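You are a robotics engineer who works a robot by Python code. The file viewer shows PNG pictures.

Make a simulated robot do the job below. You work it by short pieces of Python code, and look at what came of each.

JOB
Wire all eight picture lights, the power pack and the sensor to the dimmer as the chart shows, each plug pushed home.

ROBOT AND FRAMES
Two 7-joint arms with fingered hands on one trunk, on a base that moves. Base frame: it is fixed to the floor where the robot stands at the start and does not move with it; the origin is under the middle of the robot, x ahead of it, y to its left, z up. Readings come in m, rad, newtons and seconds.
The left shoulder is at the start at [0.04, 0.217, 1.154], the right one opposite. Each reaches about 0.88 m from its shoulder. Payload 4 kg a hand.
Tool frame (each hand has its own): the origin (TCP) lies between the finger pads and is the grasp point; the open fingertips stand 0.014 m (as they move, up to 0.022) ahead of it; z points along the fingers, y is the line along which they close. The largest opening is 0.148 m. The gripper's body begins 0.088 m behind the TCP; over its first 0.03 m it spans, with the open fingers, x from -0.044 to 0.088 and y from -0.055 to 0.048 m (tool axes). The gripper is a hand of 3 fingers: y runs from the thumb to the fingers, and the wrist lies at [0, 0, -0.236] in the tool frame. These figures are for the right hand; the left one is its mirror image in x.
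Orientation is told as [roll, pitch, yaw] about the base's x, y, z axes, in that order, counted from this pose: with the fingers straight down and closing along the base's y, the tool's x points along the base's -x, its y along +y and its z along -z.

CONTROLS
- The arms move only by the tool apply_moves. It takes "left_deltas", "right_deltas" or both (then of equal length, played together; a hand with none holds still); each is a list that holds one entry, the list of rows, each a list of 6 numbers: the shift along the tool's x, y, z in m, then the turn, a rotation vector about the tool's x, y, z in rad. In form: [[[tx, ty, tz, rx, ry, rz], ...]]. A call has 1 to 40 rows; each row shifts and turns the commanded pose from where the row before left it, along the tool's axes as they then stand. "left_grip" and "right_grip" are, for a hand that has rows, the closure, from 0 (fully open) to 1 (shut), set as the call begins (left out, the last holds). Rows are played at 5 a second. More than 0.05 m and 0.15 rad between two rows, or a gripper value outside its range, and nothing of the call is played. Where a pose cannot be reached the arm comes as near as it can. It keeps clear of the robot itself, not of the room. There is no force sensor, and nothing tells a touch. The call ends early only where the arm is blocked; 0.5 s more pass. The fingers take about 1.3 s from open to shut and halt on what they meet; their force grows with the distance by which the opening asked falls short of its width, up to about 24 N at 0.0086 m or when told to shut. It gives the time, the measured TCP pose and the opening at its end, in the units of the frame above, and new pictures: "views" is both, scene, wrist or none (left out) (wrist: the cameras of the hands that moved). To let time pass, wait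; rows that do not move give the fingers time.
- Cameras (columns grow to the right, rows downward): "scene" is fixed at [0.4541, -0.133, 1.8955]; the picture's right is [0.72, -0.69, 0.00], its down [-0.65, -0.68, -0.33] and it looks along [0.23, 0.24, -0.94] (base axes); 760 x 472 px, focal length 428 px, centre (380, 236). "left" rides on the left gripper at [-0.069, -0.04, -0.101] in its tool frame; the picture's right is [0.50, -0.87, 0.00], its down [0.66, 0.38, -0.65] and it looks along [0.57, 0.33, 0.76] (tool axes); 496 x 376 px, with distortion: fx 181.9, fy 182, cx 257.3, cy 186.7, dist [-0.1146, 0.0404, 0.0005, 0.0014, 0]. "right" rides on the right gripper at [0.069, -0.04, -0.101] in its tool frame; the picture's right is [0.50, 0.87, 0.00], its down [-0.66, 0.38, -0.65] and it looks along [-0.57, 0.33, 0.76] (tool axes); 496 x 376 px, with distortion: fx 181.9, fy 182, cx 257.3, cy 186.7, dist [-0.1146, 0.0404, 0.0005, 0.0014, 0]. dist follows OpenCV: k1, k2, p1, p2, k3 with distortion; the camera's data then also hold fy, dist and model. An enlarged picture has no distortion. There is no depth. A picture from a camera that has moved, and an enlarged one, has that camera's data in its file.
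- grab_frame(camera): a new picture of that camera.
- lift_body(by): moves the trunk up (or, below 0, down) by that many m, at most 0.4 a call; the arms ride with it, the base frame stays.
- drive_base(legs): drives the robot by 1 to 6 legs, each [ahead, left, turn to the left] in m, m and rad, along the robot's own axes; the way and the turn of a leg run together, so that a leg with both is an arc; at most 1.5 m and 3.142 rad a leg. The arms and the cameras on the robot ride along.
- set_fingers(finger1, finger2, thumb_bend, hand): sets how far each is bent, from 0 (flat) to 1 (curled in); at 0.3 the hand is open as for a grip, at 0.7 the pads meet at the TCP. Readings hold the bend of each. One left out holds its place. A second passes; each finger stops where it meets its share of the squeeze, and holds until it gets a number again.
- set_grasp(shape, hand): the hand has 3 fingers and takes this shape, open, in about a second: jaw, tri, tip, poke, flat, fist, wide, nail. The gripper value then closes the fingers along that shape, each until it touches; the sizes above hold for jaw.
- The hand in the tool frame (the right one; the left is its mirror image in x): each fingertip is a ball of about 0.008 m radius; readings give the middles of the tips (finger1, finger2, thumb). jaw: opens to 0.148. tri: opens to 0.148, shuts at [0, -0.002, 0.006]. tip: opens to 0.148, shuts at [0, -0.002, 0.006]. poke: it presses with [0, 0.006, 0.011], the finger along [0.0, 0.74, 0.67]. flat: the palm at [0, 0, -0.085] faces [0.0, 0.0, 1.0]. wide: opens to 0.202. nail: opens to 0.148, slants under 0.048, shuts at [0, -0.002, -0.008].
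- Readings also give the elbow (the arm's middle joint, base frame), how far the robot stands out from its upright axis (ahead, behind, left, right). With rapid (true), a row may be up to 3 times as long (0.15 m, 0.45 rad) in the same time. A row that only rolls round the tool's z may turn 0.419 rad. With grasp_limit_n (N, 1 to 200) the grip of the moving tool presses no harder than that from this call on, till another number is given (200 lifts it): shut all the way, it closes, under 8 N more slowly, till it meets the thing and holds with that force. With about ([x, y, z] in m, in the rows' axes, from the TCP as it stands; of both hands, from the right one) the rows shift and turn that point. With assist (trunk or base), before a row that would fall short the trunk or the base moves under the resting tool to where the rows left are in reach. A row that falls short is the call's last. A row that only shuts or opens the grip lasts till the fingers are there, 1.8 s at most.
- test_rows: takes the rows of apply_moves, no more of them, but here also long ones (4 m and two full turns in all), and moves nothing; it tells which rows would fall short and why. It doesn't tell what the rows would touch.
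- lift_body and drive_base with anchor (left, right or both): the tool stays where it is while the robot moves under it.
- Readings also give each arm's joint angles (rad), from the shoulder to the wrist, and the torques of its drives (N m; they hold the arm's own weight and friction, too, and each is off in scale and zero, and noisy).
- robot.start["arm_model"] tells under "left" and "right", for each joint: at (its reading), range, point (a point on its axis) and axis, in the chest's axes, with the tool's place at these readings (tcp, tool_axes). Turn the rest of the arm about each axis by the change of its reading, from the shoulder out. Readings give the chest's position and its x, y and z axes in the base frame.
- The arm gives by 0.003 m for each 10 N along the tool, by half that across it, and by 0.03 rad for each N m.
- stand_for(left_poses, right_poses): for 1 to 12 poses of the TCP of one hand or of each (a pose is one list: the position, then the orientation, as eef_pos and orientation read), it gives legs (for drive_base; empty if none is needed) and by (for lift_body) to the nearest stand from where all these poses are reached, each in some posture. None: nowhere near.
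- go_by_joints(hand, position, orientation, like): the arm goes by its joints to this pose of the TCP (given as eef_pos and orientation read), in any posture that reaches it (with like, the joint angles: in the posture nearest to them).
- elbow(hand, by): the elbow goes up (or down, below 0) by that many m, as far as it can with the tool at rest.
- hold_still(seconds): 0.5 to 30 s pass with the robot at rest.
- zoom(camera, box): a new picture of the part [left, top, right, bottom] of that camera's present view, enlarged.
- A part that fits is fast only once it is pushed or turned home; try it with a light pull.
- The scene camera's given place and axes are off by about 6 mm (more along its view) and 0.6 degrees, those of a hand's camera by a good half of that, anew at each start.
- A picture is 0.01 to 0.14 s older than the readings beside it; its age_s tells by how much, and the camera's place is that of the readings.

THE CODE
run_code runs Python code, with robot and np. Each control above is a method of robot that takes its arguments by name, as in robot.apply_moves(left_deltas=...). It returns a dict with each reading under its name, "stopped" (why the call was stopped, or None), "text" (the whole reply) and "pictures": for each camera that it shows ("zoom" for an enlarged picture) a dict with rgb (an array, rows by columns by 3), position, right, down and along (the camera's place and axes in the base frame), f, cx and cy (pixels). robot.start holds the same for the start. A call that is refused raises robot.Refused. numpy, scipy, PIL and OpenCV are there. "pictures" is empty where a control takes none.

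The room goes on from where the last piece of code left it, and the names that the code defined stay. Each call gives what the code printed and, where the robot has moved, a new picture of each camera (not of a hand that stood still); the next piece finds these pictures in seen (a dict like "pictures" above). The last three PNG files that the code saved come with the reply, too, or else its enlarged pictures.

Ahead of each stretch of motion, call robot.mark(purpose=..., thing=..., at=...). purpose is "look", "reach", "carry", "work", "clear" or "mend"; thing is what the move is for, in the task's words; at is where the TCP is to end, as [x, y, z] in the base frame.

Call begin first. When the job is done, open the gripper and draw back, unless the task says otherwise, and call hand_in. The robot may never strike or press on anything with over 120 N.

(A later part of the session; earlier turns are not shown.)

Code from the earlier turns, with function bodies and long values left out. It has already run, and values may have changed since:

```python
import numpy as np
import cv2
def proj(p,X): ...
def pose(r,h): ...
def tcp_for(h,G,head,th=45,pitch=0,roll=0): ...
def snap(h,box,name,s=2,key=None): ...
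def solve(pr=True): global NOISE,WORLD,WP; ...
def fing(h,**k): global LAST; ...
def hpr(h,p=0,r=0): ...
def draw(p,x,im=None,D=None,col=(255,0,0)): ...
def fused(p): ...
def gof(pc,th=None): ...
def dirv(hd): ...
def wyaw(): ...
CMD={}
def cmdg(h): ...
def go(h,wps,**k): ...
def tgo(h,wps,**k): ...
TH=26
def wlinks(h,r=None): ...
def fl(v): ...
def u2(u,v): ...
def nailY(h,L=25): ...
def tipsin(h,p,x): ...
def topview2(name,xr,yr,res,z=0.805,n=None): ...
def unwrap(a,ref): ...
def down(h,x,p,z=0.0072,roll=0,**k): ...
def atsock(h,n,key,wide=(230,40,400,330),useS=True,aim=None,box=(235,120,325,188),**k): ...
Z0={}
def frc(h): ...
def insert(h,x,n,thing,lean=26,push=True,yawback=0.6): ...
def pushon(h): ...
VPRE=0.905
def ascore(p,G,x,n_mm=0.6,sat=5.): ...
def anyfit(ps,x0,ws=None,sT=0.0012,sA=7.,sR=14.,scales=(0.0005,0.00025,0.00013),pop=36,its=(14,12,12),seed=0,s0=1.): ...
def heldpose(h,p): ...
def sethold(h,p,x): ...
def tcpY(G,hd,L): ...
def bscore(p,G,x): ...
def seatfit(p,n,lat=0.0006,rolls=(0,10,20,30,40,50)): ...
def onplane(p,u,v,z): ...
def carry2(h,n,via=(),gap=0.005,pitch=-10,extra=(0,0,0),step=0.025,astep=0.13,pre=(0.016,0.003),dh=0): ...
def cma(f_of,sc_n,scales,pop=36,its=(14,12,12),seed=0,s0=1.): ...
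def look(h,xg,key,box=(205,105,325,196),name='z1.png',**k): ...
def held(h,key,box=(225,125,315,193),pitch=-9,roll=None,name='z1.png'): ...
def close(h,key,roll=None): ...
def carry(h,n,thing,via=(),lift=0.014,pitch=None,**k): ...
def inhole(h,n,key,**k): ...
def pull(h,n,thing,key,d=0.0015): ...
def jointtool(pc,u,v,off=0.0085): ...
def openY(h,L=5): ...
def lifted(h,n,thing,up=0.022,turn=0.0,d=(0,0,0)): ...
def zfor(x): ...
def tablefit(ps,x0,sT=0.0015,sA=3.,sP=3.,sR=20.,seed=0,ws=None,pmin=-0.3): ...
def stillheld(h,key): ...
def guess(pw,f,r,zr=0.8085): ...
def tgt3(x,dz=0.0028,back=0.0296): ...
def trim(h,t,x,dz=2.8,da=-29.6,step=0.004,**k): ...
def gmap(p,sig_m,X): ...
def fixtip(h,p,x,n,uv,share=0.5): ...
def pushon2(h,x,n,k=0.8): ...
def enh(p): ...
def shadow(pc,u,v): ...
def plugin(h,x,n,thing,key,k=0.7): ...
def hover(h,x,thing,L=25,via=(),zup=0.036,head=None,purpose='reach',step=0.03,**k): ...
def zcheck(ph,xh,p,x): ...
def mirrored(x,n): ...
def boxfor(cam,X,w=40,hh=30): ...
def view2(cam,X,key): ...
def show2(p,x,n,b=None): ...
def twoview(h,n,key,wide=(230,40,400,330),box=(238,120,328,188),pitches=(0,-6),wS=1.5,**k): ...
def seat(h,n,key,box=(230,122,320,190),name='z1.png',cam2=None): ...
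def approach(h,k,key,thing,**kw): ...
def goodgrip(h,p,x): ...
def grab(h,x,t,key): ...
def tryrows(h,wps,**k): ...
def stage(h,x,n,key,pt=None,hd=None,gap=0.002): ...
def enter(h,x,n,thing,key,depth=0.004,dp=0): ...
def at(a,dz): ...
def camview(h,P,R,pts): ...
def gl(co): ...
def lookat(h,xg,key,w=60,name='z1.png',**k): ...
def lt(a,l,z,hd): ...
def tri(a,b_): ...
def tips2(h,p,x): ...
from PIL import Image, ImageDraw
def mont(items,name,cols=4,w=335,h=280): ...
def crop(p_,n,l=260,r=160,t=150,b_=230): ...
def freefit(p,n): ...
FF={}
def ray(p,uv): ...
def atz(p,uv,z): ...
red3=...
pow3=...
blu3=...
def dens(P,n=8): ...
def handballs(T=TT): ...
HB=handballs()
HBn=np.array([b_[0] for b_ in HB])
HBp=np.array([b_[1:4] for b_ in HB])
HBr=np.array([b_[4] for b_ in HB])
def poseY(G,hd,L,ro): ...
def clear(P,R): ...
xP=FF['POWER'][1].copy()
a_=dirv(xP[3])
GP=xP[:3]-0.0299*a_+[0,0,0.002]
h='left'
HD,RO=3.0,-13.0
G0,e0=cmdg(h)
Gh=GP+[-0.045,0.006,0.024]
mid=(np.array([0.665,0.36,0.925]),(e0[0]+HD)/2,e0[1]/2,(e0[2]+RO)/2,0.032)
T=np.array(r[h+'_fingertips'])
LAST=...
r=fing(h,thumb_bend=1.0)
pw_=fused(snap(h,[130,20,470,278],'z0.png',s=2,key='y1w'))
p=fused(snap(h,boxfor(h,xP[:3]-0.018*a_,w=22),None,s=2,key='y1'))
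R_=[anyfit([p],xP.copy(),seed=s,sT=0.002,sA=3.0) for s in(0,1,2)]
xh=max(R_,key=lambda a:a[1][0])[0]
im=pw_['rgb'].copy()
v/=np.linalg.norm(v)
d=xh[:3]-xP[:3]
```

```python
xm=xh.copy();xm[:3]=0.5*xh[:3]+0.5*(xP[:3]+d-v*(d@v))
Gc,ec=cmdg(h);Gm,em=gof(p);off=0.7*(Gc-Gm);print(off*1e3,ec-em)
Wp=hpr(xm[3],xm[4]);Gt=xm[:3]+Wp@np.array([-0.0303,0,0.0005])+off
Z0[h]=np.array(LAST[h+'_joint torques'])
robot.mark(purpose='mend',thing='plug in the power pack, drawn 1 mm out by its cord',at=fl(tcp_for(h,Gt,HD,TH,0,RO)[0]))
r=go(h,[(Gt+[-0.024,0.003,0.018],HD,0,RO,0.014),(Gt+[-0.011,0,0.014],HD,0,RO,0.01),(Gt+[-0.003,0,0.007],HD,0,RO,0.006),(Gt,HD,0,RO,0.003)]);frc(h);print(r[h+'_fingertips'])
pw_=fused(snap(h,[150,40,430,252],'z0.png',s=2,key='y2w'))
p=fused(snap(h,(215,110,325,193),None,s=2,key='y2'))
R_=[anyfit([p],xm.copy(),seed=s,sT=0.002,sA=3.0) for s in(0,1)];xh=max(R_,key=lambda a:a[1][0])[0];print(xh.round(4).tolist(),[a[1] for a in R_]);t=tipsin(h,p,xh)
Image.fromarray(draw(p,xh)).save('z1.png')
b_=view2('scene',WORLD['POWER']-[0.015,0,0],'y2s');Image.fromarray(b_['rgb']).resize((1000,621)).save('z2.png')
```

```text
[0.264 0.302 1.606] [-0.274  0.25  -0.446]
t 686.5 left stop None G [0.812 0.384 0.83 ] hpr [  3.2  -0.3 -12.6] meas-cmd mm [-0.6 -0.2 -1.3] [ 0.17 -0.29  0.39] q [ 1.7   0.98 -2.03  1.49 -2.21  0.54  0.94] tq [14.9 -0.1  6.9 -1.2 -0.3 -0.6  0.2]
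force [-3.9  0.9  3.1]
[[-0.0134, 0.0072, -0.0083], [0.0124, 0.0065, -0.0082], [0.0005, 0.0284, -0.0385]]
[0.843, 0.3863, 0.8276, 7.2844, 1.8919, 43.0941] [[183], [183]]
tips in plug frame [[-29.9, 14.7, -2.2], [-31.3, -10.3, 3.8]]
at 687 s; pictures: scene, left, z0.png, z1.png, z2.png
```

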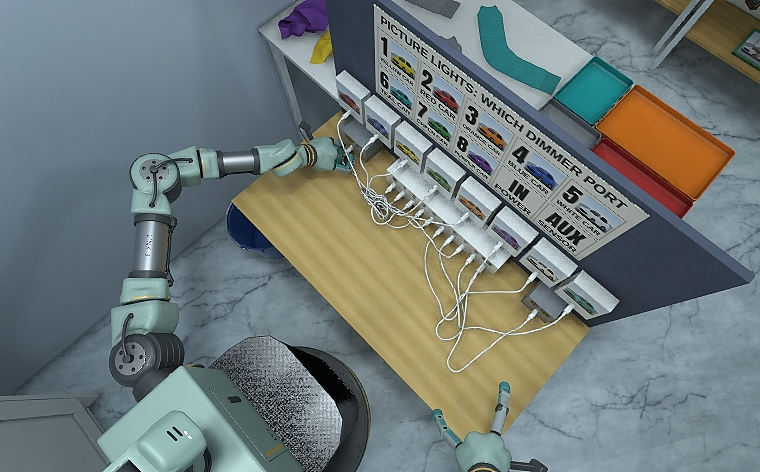

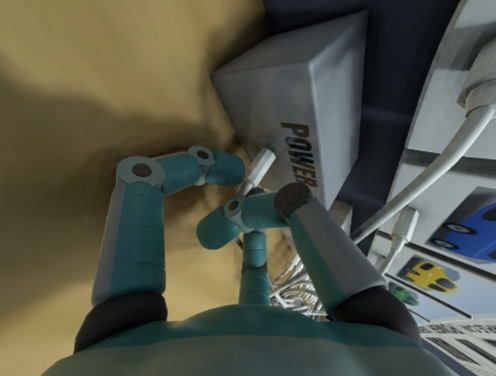

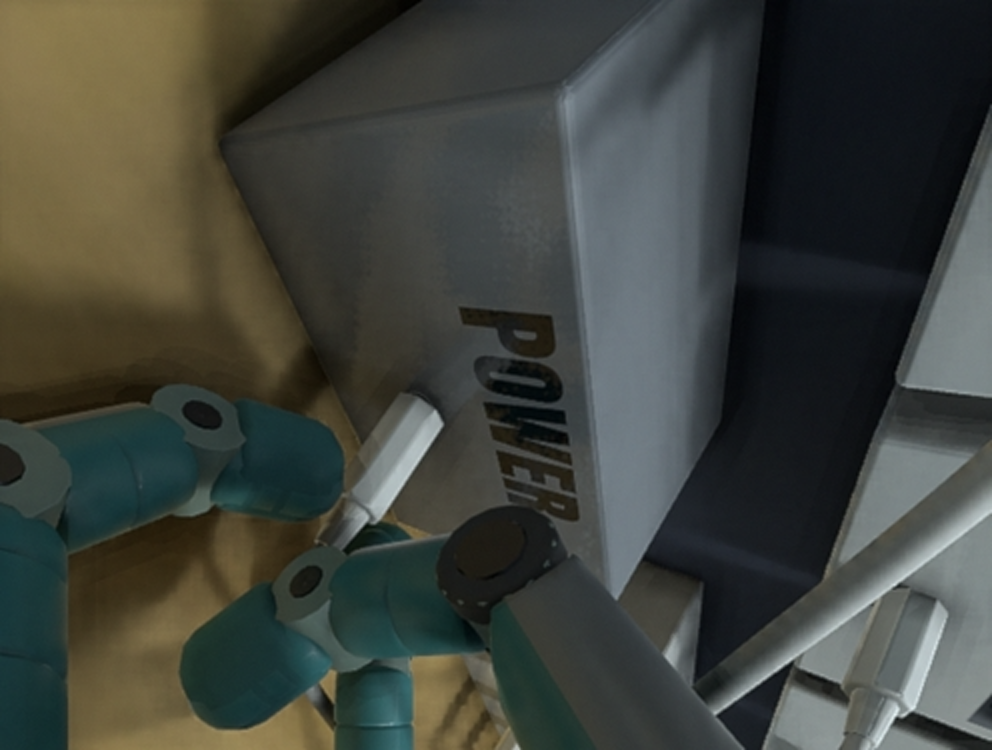

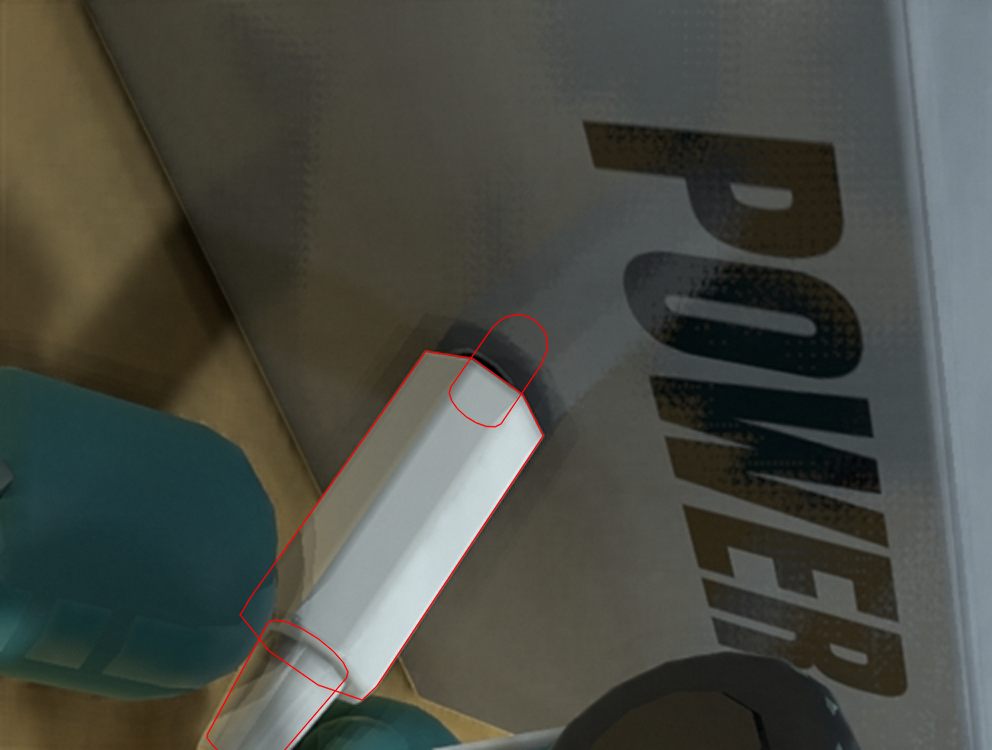

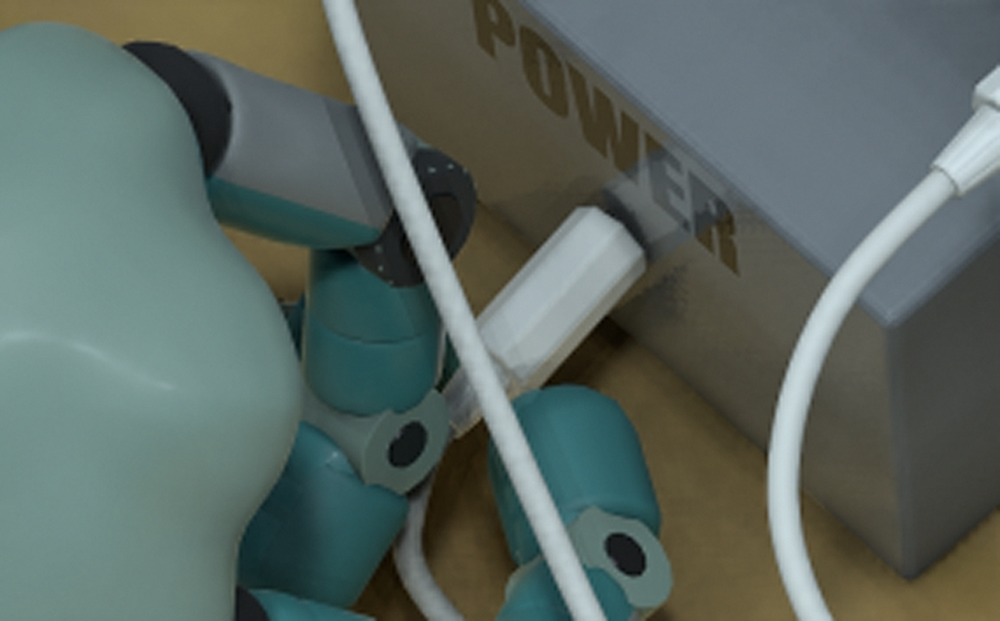

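```python
Z0[h]=np.array(LAST[h+'_joint torques'])
r=fing(h,finger1=0.92,finger2=0.92);T=np.array(r[h+'_fingertips']);print(T.tolist(),'tip distance',round(np.linalg.norm(T[0]-T[1])*1e3,1));frc(h)
p=fused(snap(h,(215,115,325,198),None,s=2,key='y3'))
R_=[anyfit([p],xh.copy(),seed=s,sT=0.002,sA=4.0) for s in(0,1)];xh=max(R_,key=lambda a:a[1][0])[0];print(xh.round(4).tolist(),[a[1] for a in R_]);t=tipsin(h,p,xh)
Image.fromarray(draw(p,xh)).save('z1.png')
b_=view2('scene',WORLD['POWER']-[0.015,0,0],'y3s');Image.fromarray(b_['rgb']).resize((1000,621)).save('z2.png');print(freefit(b_,'POWER')[:2])
```

```text
bend [0.74, 0.74, 1.0] r [0.01  0.01  0.028] z [-0.011 -0.01  -0.04 ] pair dist 0.039
[[-0.0097, 0.0039, -0.0112], [0.0092, 0.0025, -0.01], [0.0, 0.0282, -0.0401]] tip distance 19.0
force [4.2 0.7 2.1]
[0.8438, 0.3858, 0.8277, 8.6252, 5.184, 46.4879] [[174], [173]]
tips in plug frame [[-31.6, 12.6, -2.0], [-31.9, -5.9, 2.4]]
(np.float64(130.44749880412658), array([-0.653,  0.891,  5.111, 35.324]))
at 688 s; pictures: scene, z1.png, z2.png
```

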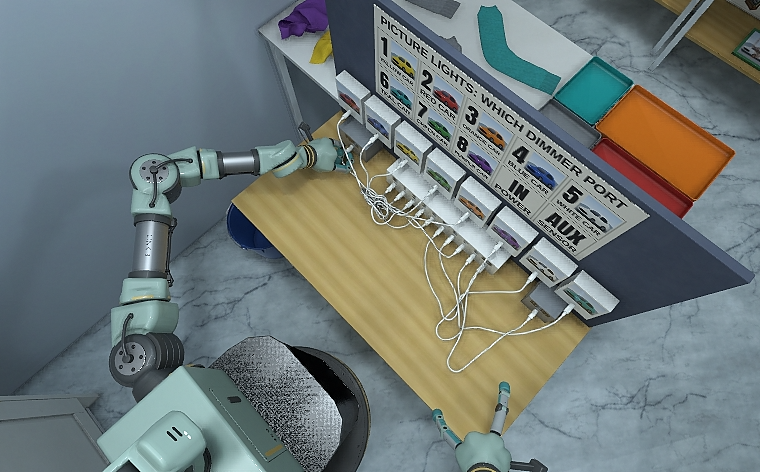

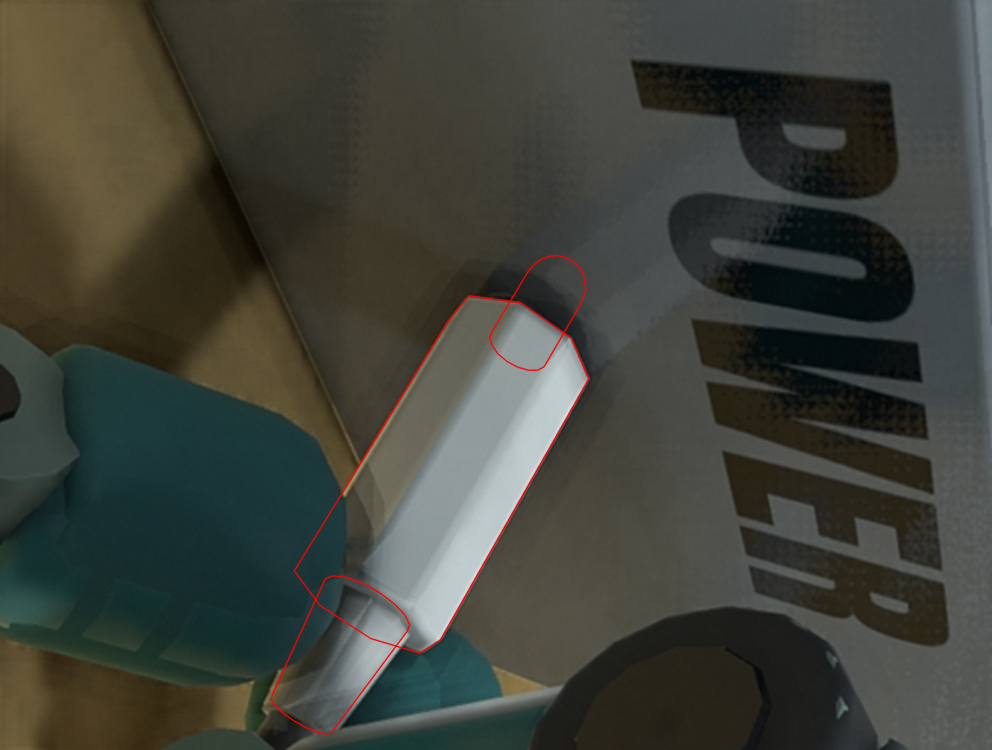

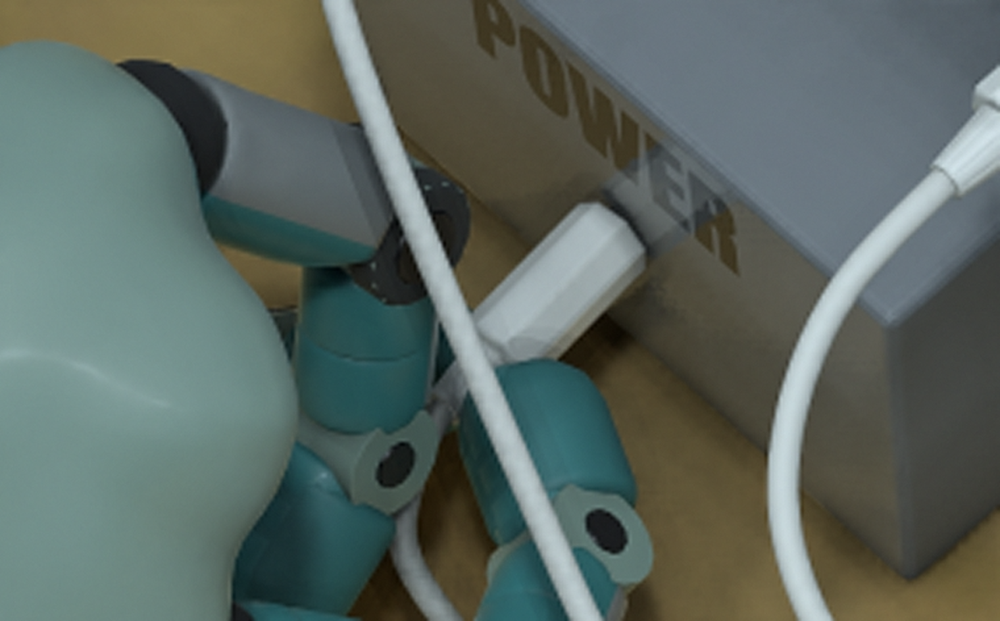

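```python
P0_,Rr=CMD[h];aw=dirv(wyaw());Pp=P0_+[0,0.0042,-0.001]+aw*0.0075
robot.mark(purpose='work',thing='press the plug home in the power pack',at=fl(Pp))
r=tgo(h,[(P0_+[0,0.0036,-0.001]+aw*0.002,Rr,0.002),(Pp,Rr,0.002)]);T=np.array(r[h+'_fingertips']);print(T.tolist(),round(np.linalg.norm(T[0]-T[1])*1e3,1));frc(h)
p=fused(snap(h,(215,115,325,198),None,s=2,key='y4'))
x0=xh.copy();x0[3]=3;x0[4]=2
R_=[anyfit([p],x0,seed=s,sT=0.002,sA=4.0) for s in(0,1)];xh=max(R_,key=lambda a:a[1][0])[0];print(xh.round(4).tolist(),[a[1] for a in R_]);t=tipsin(h,p,xh)
Image.fromarray(draw(p,xh)).save('z1.png')
b_=view2('scene',WORLD['POWER']-[0.015,0,0],'y4s');Image.fromarray(b_['rgb']).resize((1000,621)).save('z2.png');print(freefit(b_,'POWER')[:2])
```

```text
t 689.2 None tcp [0.825 0.387 0.825] meas-cmd [-6.5 -1.5 -4.4] tq [19.9 -1.4  9.8 -5.6 -1.5 -1.6  0.2]
[[-0.0097, 0.0048, -0.0111], [0.0093, 0.0055, -0.0104], [0.0, 0.0282, -0.0401]] 19.0
force [16.3  3.4  1. ]
[0.8453, 0.3869, 0.8272, 3.4642, 2.0609, 46.1313] [[162], [162]]
tips in plug frame [[-31.1, 12.2, -1.4], [-31.3, -6.6, 1.8]]
(np.float64(123.03642126085659), array([-0.167,  0.159,  2.668, -9.352]))
at 689 s; pictures: scene, left, z1.png, z2.png
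```

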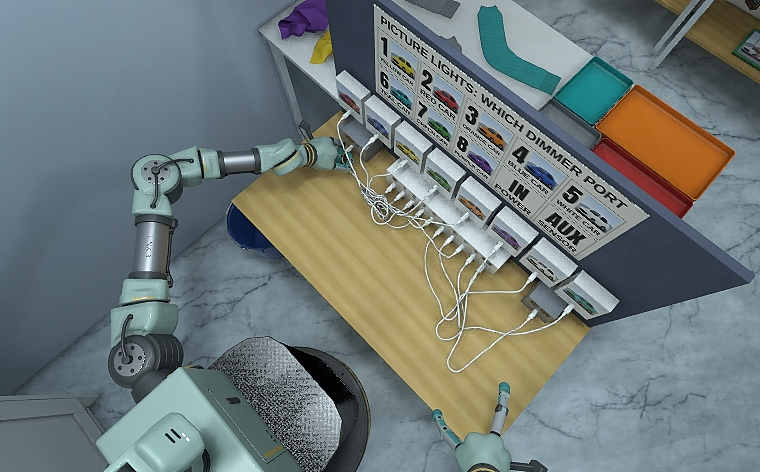

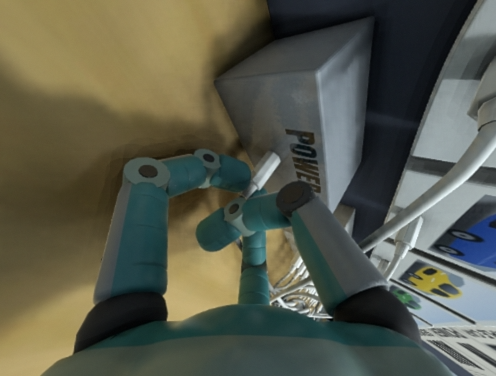

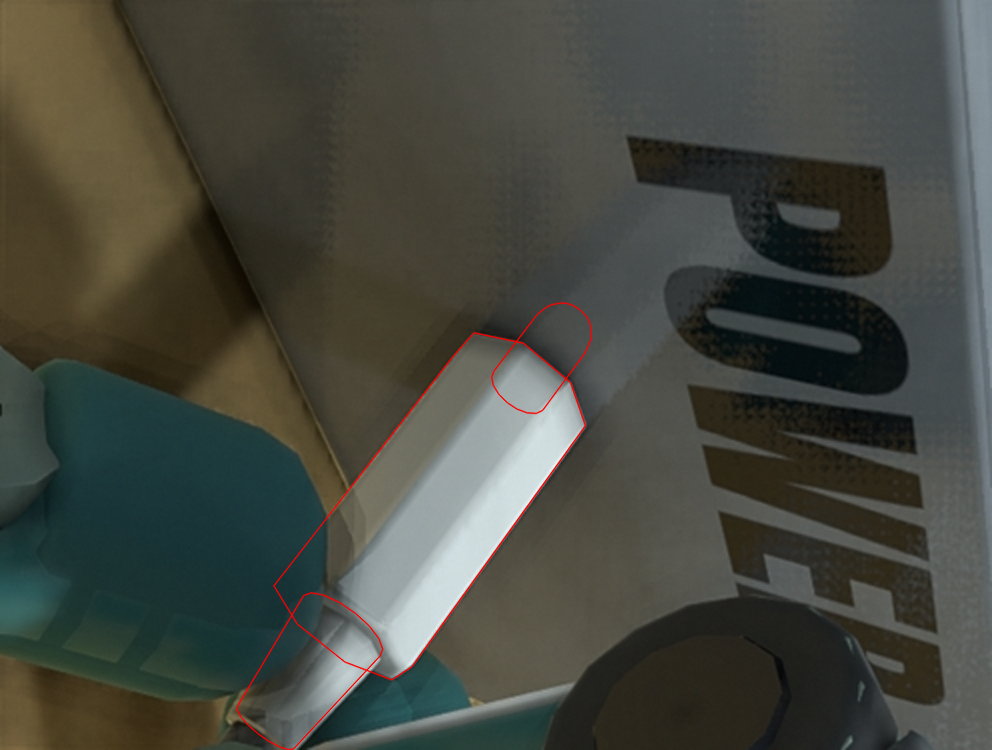

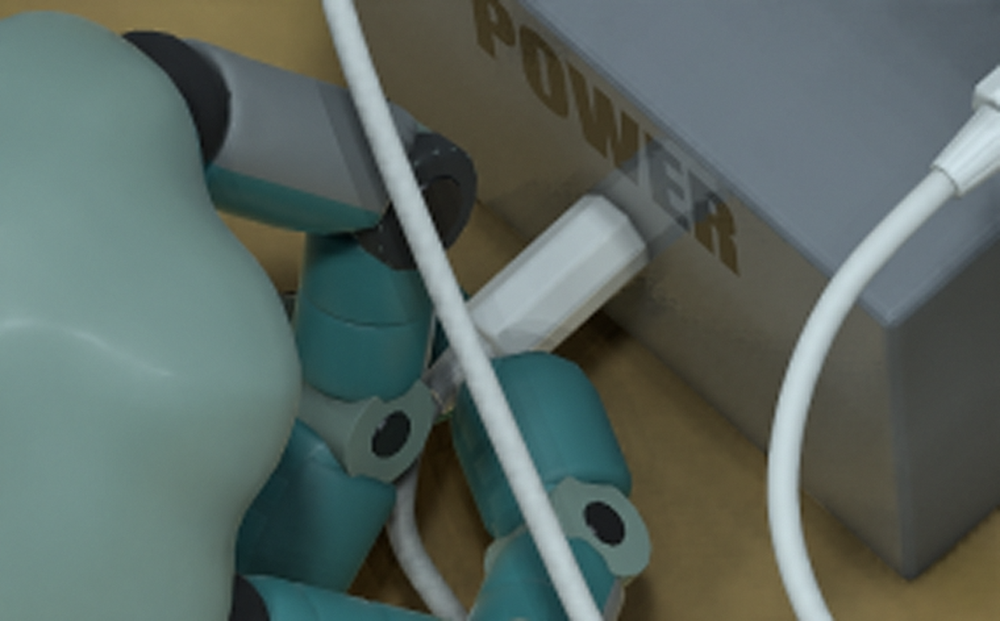

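```python
P1_=P0_+[0,0.006,-0.001]+aw*0.0088
r=tgo(h,[(P1_,Rr,0.002)]);frc(h)
b_=view2('scene',WORLD['POWER']-[0.015,0,0],'y5s');print(freefit(b_,'POWER')[:2])
P2_=P0_+[0,0.0055,-0.002]-aw*0.002
robot.mark(purpose='work',thing='light pull on the plug in the power pack',at=fl(P2_))
r=tgo(h,[(P2_,Rr,0.004)]);T=np.array(r[h+'_fingertips']);print(T.tolist(),round(np.linalg.norm(T[0]-T[1])*1e3,1));frc(h)
p=fused(snap(h,(215,115,325,198),None,s=2,key='y6'))
x0=xh.copy();x0[3]=2;x0[4]=1
R_=[anyfit([p],x0,seed=s,sT=0.002,sA=4.0) for s in(0,1)];xh=max(R_,key=lambda a:a[1][0])[0];print(xh.round(4).tolist(),[a[1] for a in R_]);t=tipsin(h,p,xh)
Image.fromarray(draw(p,xh)).save('z1.png')
b_=view2('scene',WORLD['POWER']-[0.015,0,0],'y6s');Image.fromarray(b_['rgb']).resize((1000,621)).save('z2.png');print(freefit(b_,'POWER')[:2])
```

```text
t 689.9 None tcp [0.826 0.388 0.827] meas-cmd [-7.2 -2.1 -3.2] tq [20.4 -1.5  9.9 -6.6 -1.5 -2.   0.1]
force [20.1  3.6  0.1]
(np.float64(126.37500138988901), array([-0.218,  0.057,  0.825, -8.869]))
t 691.1 None tcp [0.821 0.388 0.824] meas-cmd [-0.8 -1.9 -4.5] tq [17.8  0.5  7.3 -2.8 -0.5 -0.6  0.1]
[[-0.0093, 0.0026, -0.0099], [0.0091, 0.0038, -0.0106], [-0.0003, 0.0279, -0.0403]] 18.5
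force [0.6 2.3 2.6]
[0.8456, 0.3856, 0.8266, 2.4569, 3.04, 51.645] [[163], [171]]
tips in plug frame [[-33.1, 13.3, -1.3], [-34.4, -4.8, 2.2]]
(np.float64(136.7211725334405), array([-0.088, -0.056, -0.559, 36.875]))
at 691 s; pictures: scene, z1.png, z2.png
```

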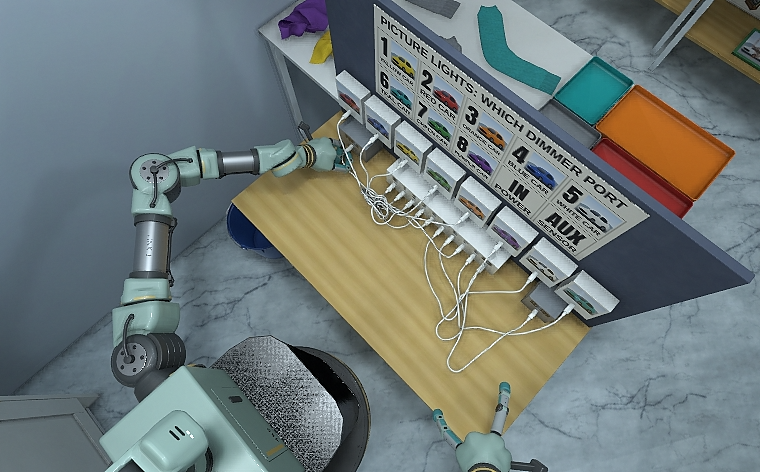

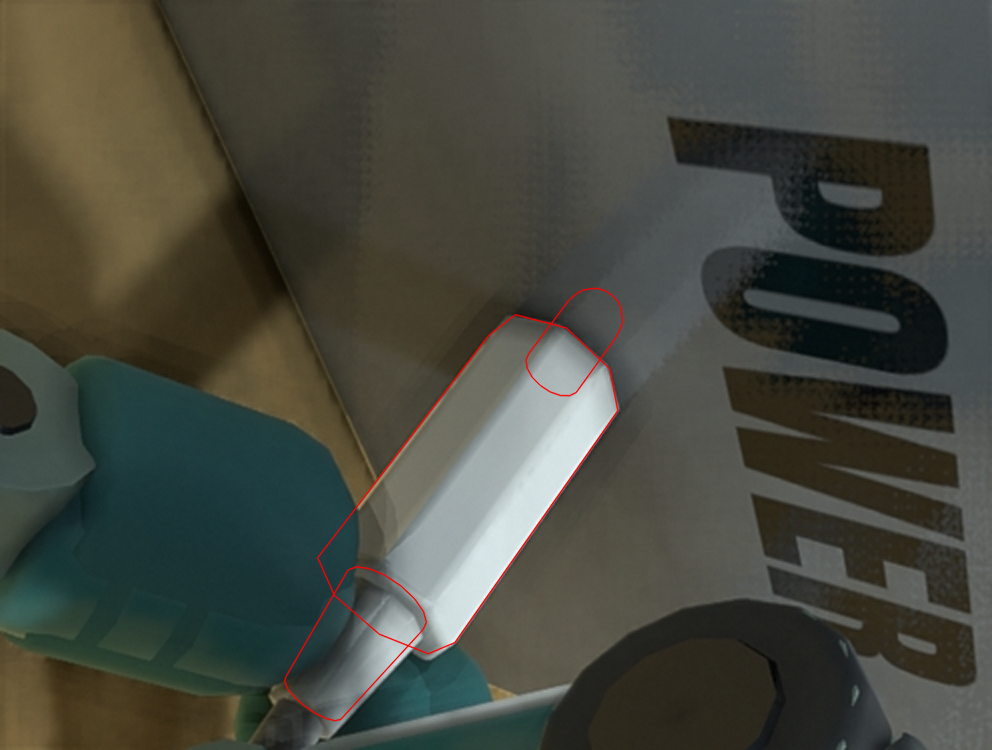

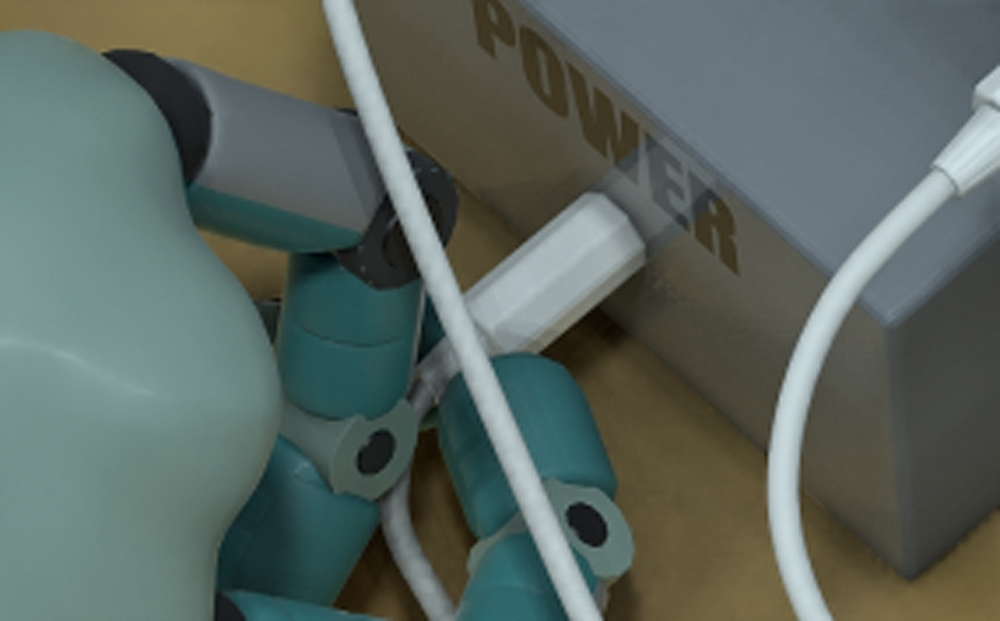

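```python
robot.mark(purpose='clear',thing='plug in the power pack',at=fl(CMD[h][0]+[-0.05,0.005,0.028]))
r=fing(h,finger1=0.69,finger2=0.69);T=np.array(r[h+'_fingertips']);print(T.tolist(),round(np.linalg.norm(T[0]-T[1])*1e3,1));frc(h)
p=fused(snap(h,(215,115,325,198),None,s=2,key='y7'))
x0=xh.copy();x0[3]=4;x0[4]=1
R_=[anyfit([p],x0,seed=s,sT=0.002,sA=4.0) for s in(0,1)];xh=max(R_,key=lambda a:a[1][0])[0];print(xh.round(4).tolist(),[a[1] for a in R_]);t=tipsin(h,p,xh)
Image.fromarray(draw(p,xh)).save('z1.png')
b_=view2('scene',WORLD['POWER']-[0.015,0,0],'y7s');Image.fromarray(b_['rgb']).resize((1000,621)).save('z2.png');print(freefit(b_,'POWER')[:2])
```

```text
bend [0.7, 0.69, 1.0] r [0.01  0.011 0.028] z [ 0.005  0.005 -0.039] pair dist 0.0503
[[-0.0082, 0.005, 0.0049], [0.0096, 0.0052, 0.005], [-0.0001, 0.028, -0.0391]] 17.8
force [0.  1.9 1. ]
[0.845, 0.3864, 0.8269, 3.6683, 0.0082, 47.4796] [[158], [158]]
tips in plug frame [[-25.6, 11.1, -7.9], [-25.8, -6.3, -4.3]]
(np.float64(118.6349959179436), array([-0.42 ,  0.297,  2.549, 33.693]))
at 693 s; pictures: scene, left, z1.png, z2.png
```

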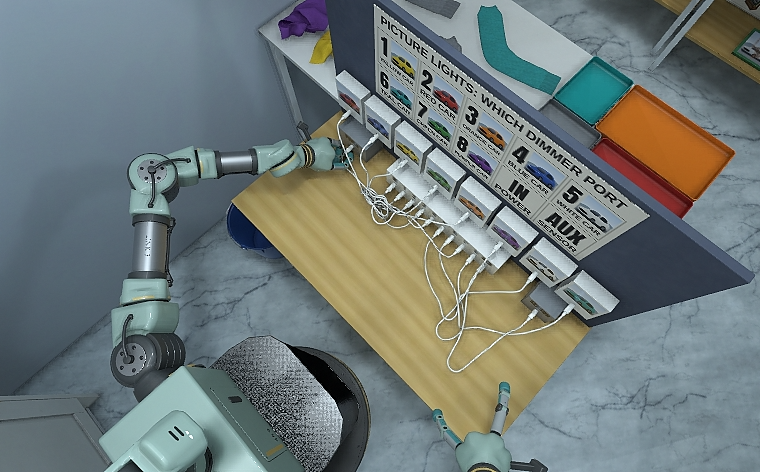

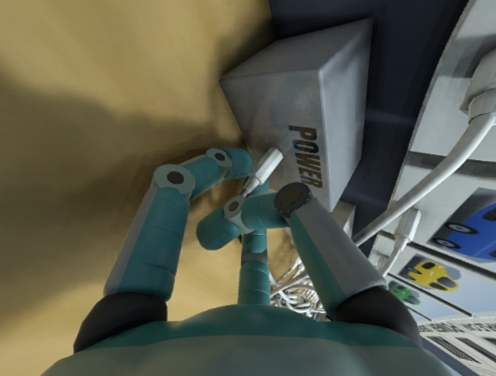

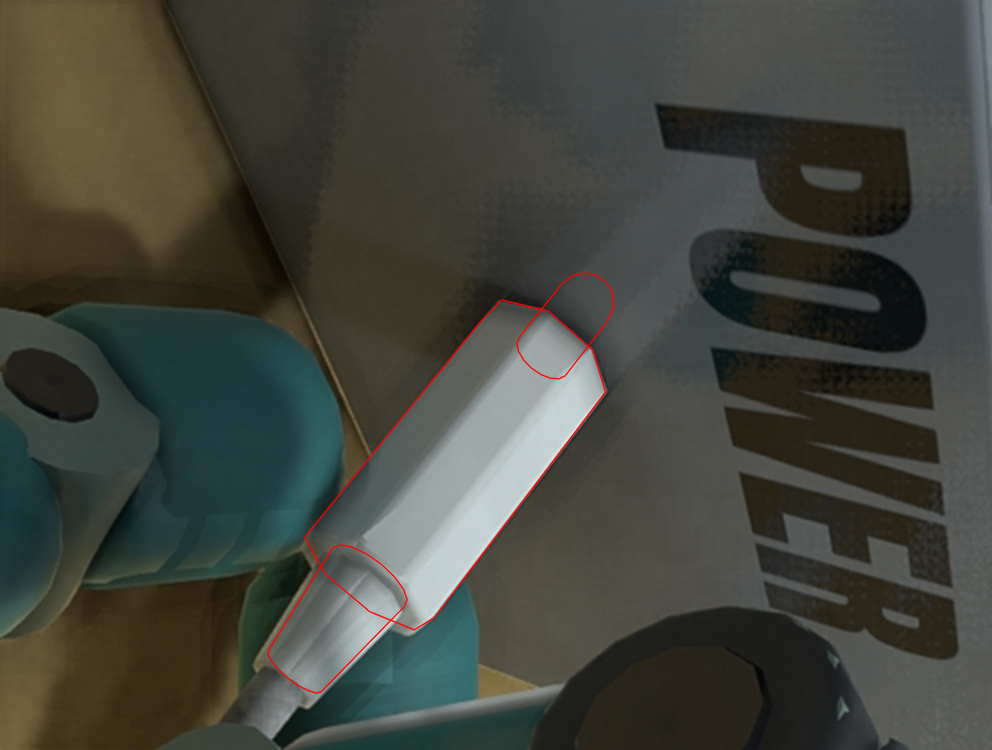

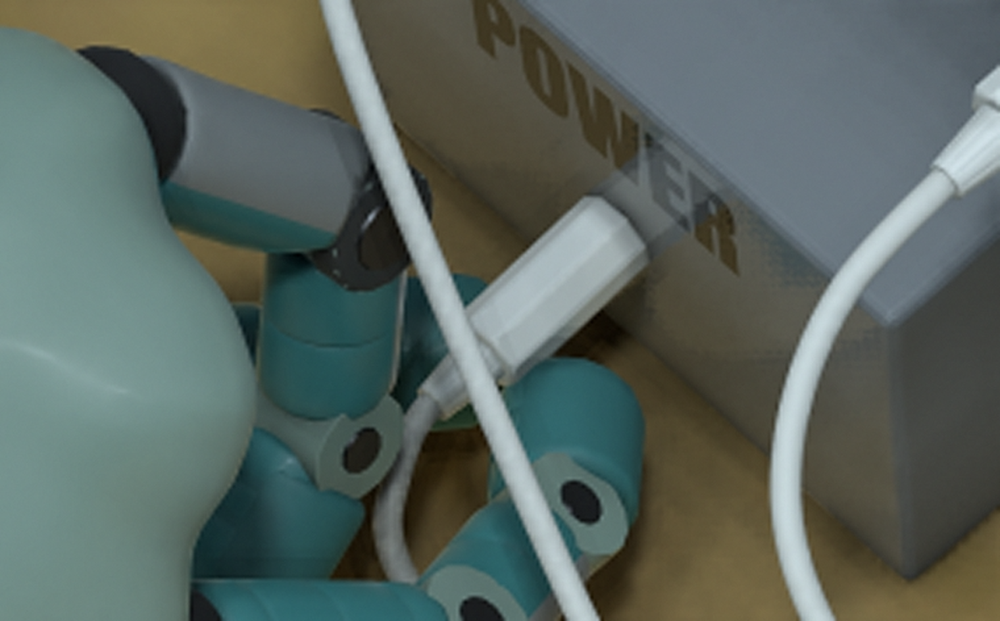

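```python
Pm,Rm=pose(LAST,h)
def setball(T):
    global HB,HBn,HBp,HBr
    HB=handballs(np.array(T));HBn=np.array([b_[0] for b_ in HB]);HBp=np.array([b_[1:4] for b_ in HB]);HBr=np.array([b_[4] for b_ in HB])
Tnow=np.array(LAST[h+'_fingertips']);setball(Tnow);print('now',clear(Pm,Rm))
T64=[[-0.0165,0.0095,0.006],[0.0165,0.0095,0.006],Tnow[2]];setball(T64)
for d in[(0,0,0),(-0.002,0,0.004),(-0.005,0,0.01),(-0.008,0,0.016),(-0.014,0,0.022),(-0.024,0.002,0.028),(-0.04,0.004,0.034),(-0.06,0.004,0.04)]:
    print(d,clear(Pm+d,Rm),((Pm+d+np.array(T64)[:2]@Rm.T-xm[:3])*1e3).round(0).tolist())
print(wlinks(h))
```

```text
now {'red': (6, 'th'), 'pow': (-4, 'f2'), 'blue': (50, 'f2'), 'table': 8}
(0, 0, 0) {'red': (6, 'th'), 'pow': (-7, 'f2'), 'blue': (48, 'f2'), 'table': 3} [[-25.0, 15.0, -15.0], [-24.0, -17.0, -8.0]]
(-0.002, 0, 0.004) {'red': (6, 'th'), 'pow': (-5, 'f2'), 'blue': (47, 'f2'), 'table': 7} [[-27.0, 15.0, -11.0], [-26.0, -17.0, -4.0]]
(-0.005, 0, 0.01) {'red': (4, 'th'), 'pow': (-1, 'f2'), 'blue': (46, 'f2'), 'table': 13} [[-30.0, 15.0, -5.0], [-29.0, -17.0, 2.0]]
(-0.008, 0, 0.016) {'red': (3, 'th'), 'pow': (3, 'f2'), 'blue': (45, 'f2'), 'table': 19} [[-33.0, 15.0, 1.0], [-32.0, -17.0, 8.0]]
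(-0.014, 0, 0.022) {'red': (5, 'th'), 'pow': (6, 'f2'), 'blue': (47, 'f2'), 'table': 25} [[-39.0, 15.0, 7.0], [-38.0, -17.0, 14.0]]
(-0.024, 0.002, 0.028) {'red': (15, 'th'), 'pow': (10, 'f2'), 'blue': (51, 'f2'), 'table': 31} [[-49.0, 17.0, 13.0], [-48.0, -15.0, 20.0]]
(-0.04, 0.004, 0.034) {'red': (23, 'f2'), 'pow': (16, 'f2'), 'blue': (59, 'f2'), 'table': 37} [[-65.0, 19.0, 19.0], [-64.0, -13.0, 26.0]]
(-0.06, 0.004, 0.04) {'red': (36, 'f2'), 'pow': (32, 'f2'), 'blue': (70, 'f2'), 'table': 43} [[-85.0, 19.0, 25.0], [-84.0, -13.0, 32.0]]
{'f1': array([[0.73 , 0.43 , 0.869],
       [0.773, 0.426, 0.83 ],
       [0.802, 0.411, 0.819],
       [0.819, 0.396, 0.819]]), 'f2': array([[0.734, 0.362, 0.885],
       [0.777, 0.352, 0.846],
       [0.804, 0.364, 0.829],
       [0.82 , 0.379, 0.823]]), 'th': array([[0.772, 0.408, 0.921],
       [0.804, 0.399, 0.874],
       [0.792, 0.392, 0.843],
       [0.771, 0.388, 0.833]])}
at 693 s; pictures: none, as the robot has not moved
```

```python
r=fing(h,finger1=0.642,finger2=0.642);T=np.array(r[h+'_fingertips']);print(T.tolist(),round(np.linalg.norm(T[0]-T[1])*1e3,1));frc(h)
p=fused(snap(h,(215,115,325,198),None,s=2,key='y8'))
x0=xh.copy();x0[3]=5;x0[4]=1
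R_=[anyfit([p],x0,seed=s,sT=0.002,sA=4.0) for s in(0,1)];xh=max(R_,key=lambda a:a[1][0])[0];print(xh.round(4).tolist(),[a[1] for a in R_]);t=tipsin(h,p,xh)
Image.fromarray(draw(p,xh)).save('z1.png')
b_=view2('scene',WORLD['POWER']-[0.015,0,0],'y8s');Image.fromarray(b_['rgb']).resize((1000,621)).save('z2.png');print(freefit(b_,'POWER')[:2])
```

```text
bend [0.64, 0.64, 1.0] r [0.019 0.019 0.028] z [ 0.005  0.007 -0.038] pair dist 0.0497
[[-0.0169, 0.0091, 0.0048], [0.0169, 0.0096, 0.0067], [0.0001, 0.0277, -0.038]] 33.9
force [ 2.7  0.2 -1.9]
[0.8454, 0.3862, 0.8279, 4.3166, 1.0714, 45.2389] [[186], [186]]
tips in plug frame [[-25.9, 19.7, -15.0], [-25.6, -13.6, -9.3]]
(np.float64(162.27513043273103), array([-0.537,  0.444,  4.432, 35.409]))
at 695 s; pictures: scene, z1.png, z2.png
```

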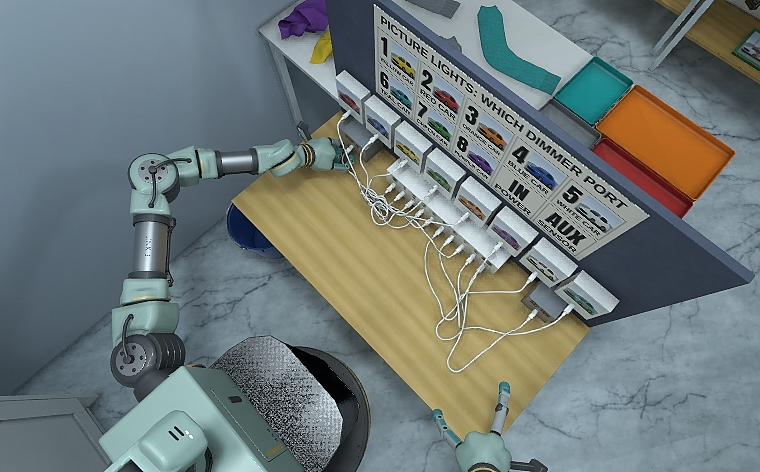

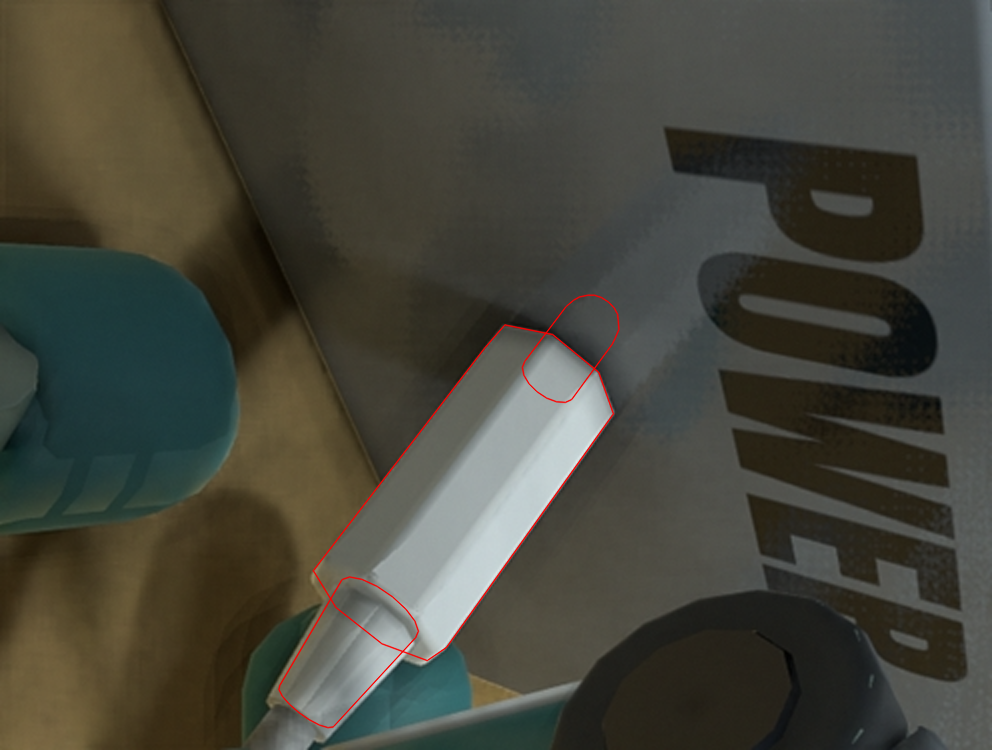

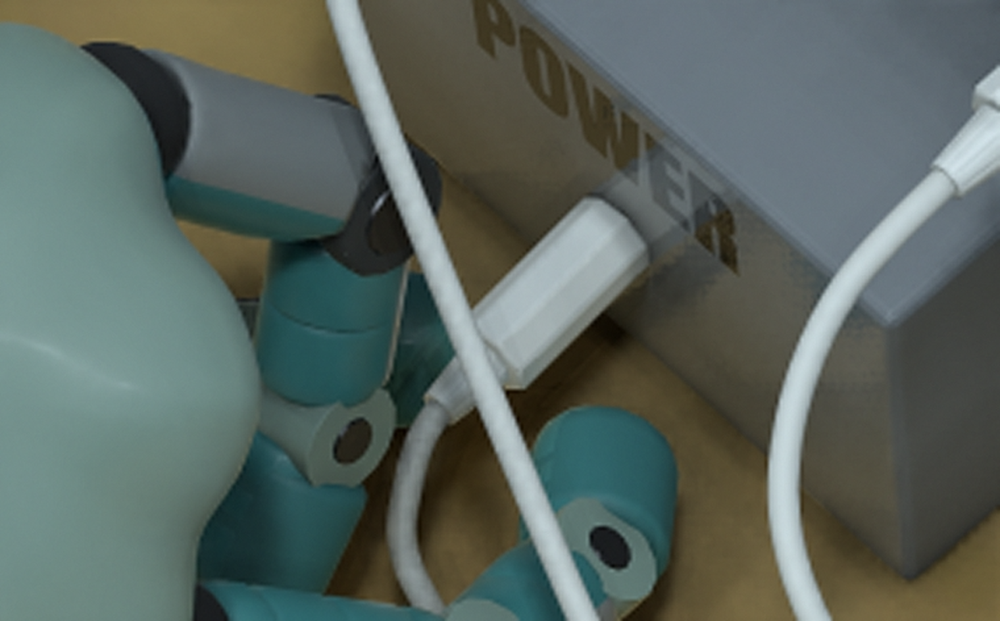

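```python
Pc,Rc=CMD[h]
robot.mark(purpose='clear',thing='plug in the power pack',at=[0.6,0.34,0.96])
r=tgo(h,[(Pc+[-0.004,0,0.008],Rc,0.007),(Pc+[-0.012,0,0.02],Rc,0.012),(Pc+[-0.026,0.001,0.029],Rc,0.018),(Pc+[-0.06,0.002,0.042],Rc,0.028),(Pc+[-0.115,-0.008,0.068],Rc,0.03)])
for n in ['POWER','IN','4']:
    b_=view2('scene',WORLD[n],'y9'+n);s,v_,x=freefit(b_,n);FF[n]=(b_,x);print(n,round(s),v_.round(2))
Image.fromarray(FF['POWER'][0]['rgb']).resize((1000,621)).save('z2.png')
topview2('top.png',(0.68,0.95),(-0.05,0.54),0.0004)
```

```text
t 697.2 None tcp [0.706 0.382 0.895] meas-cmd [-0.9  0.3 -1.6] tq [10.3 -4.2  7.1 -1.3 -0.3 -0.6  0.1]
POWER 162 [-0.52  0.43  4.53 35.51]
IN 178 [-0.38  0.65  2.5  26.99]
4 147 [ 0.4   0.3  -5.21 49.78]
at 697 s; pictures: scene, left, z2.png, top.png
```

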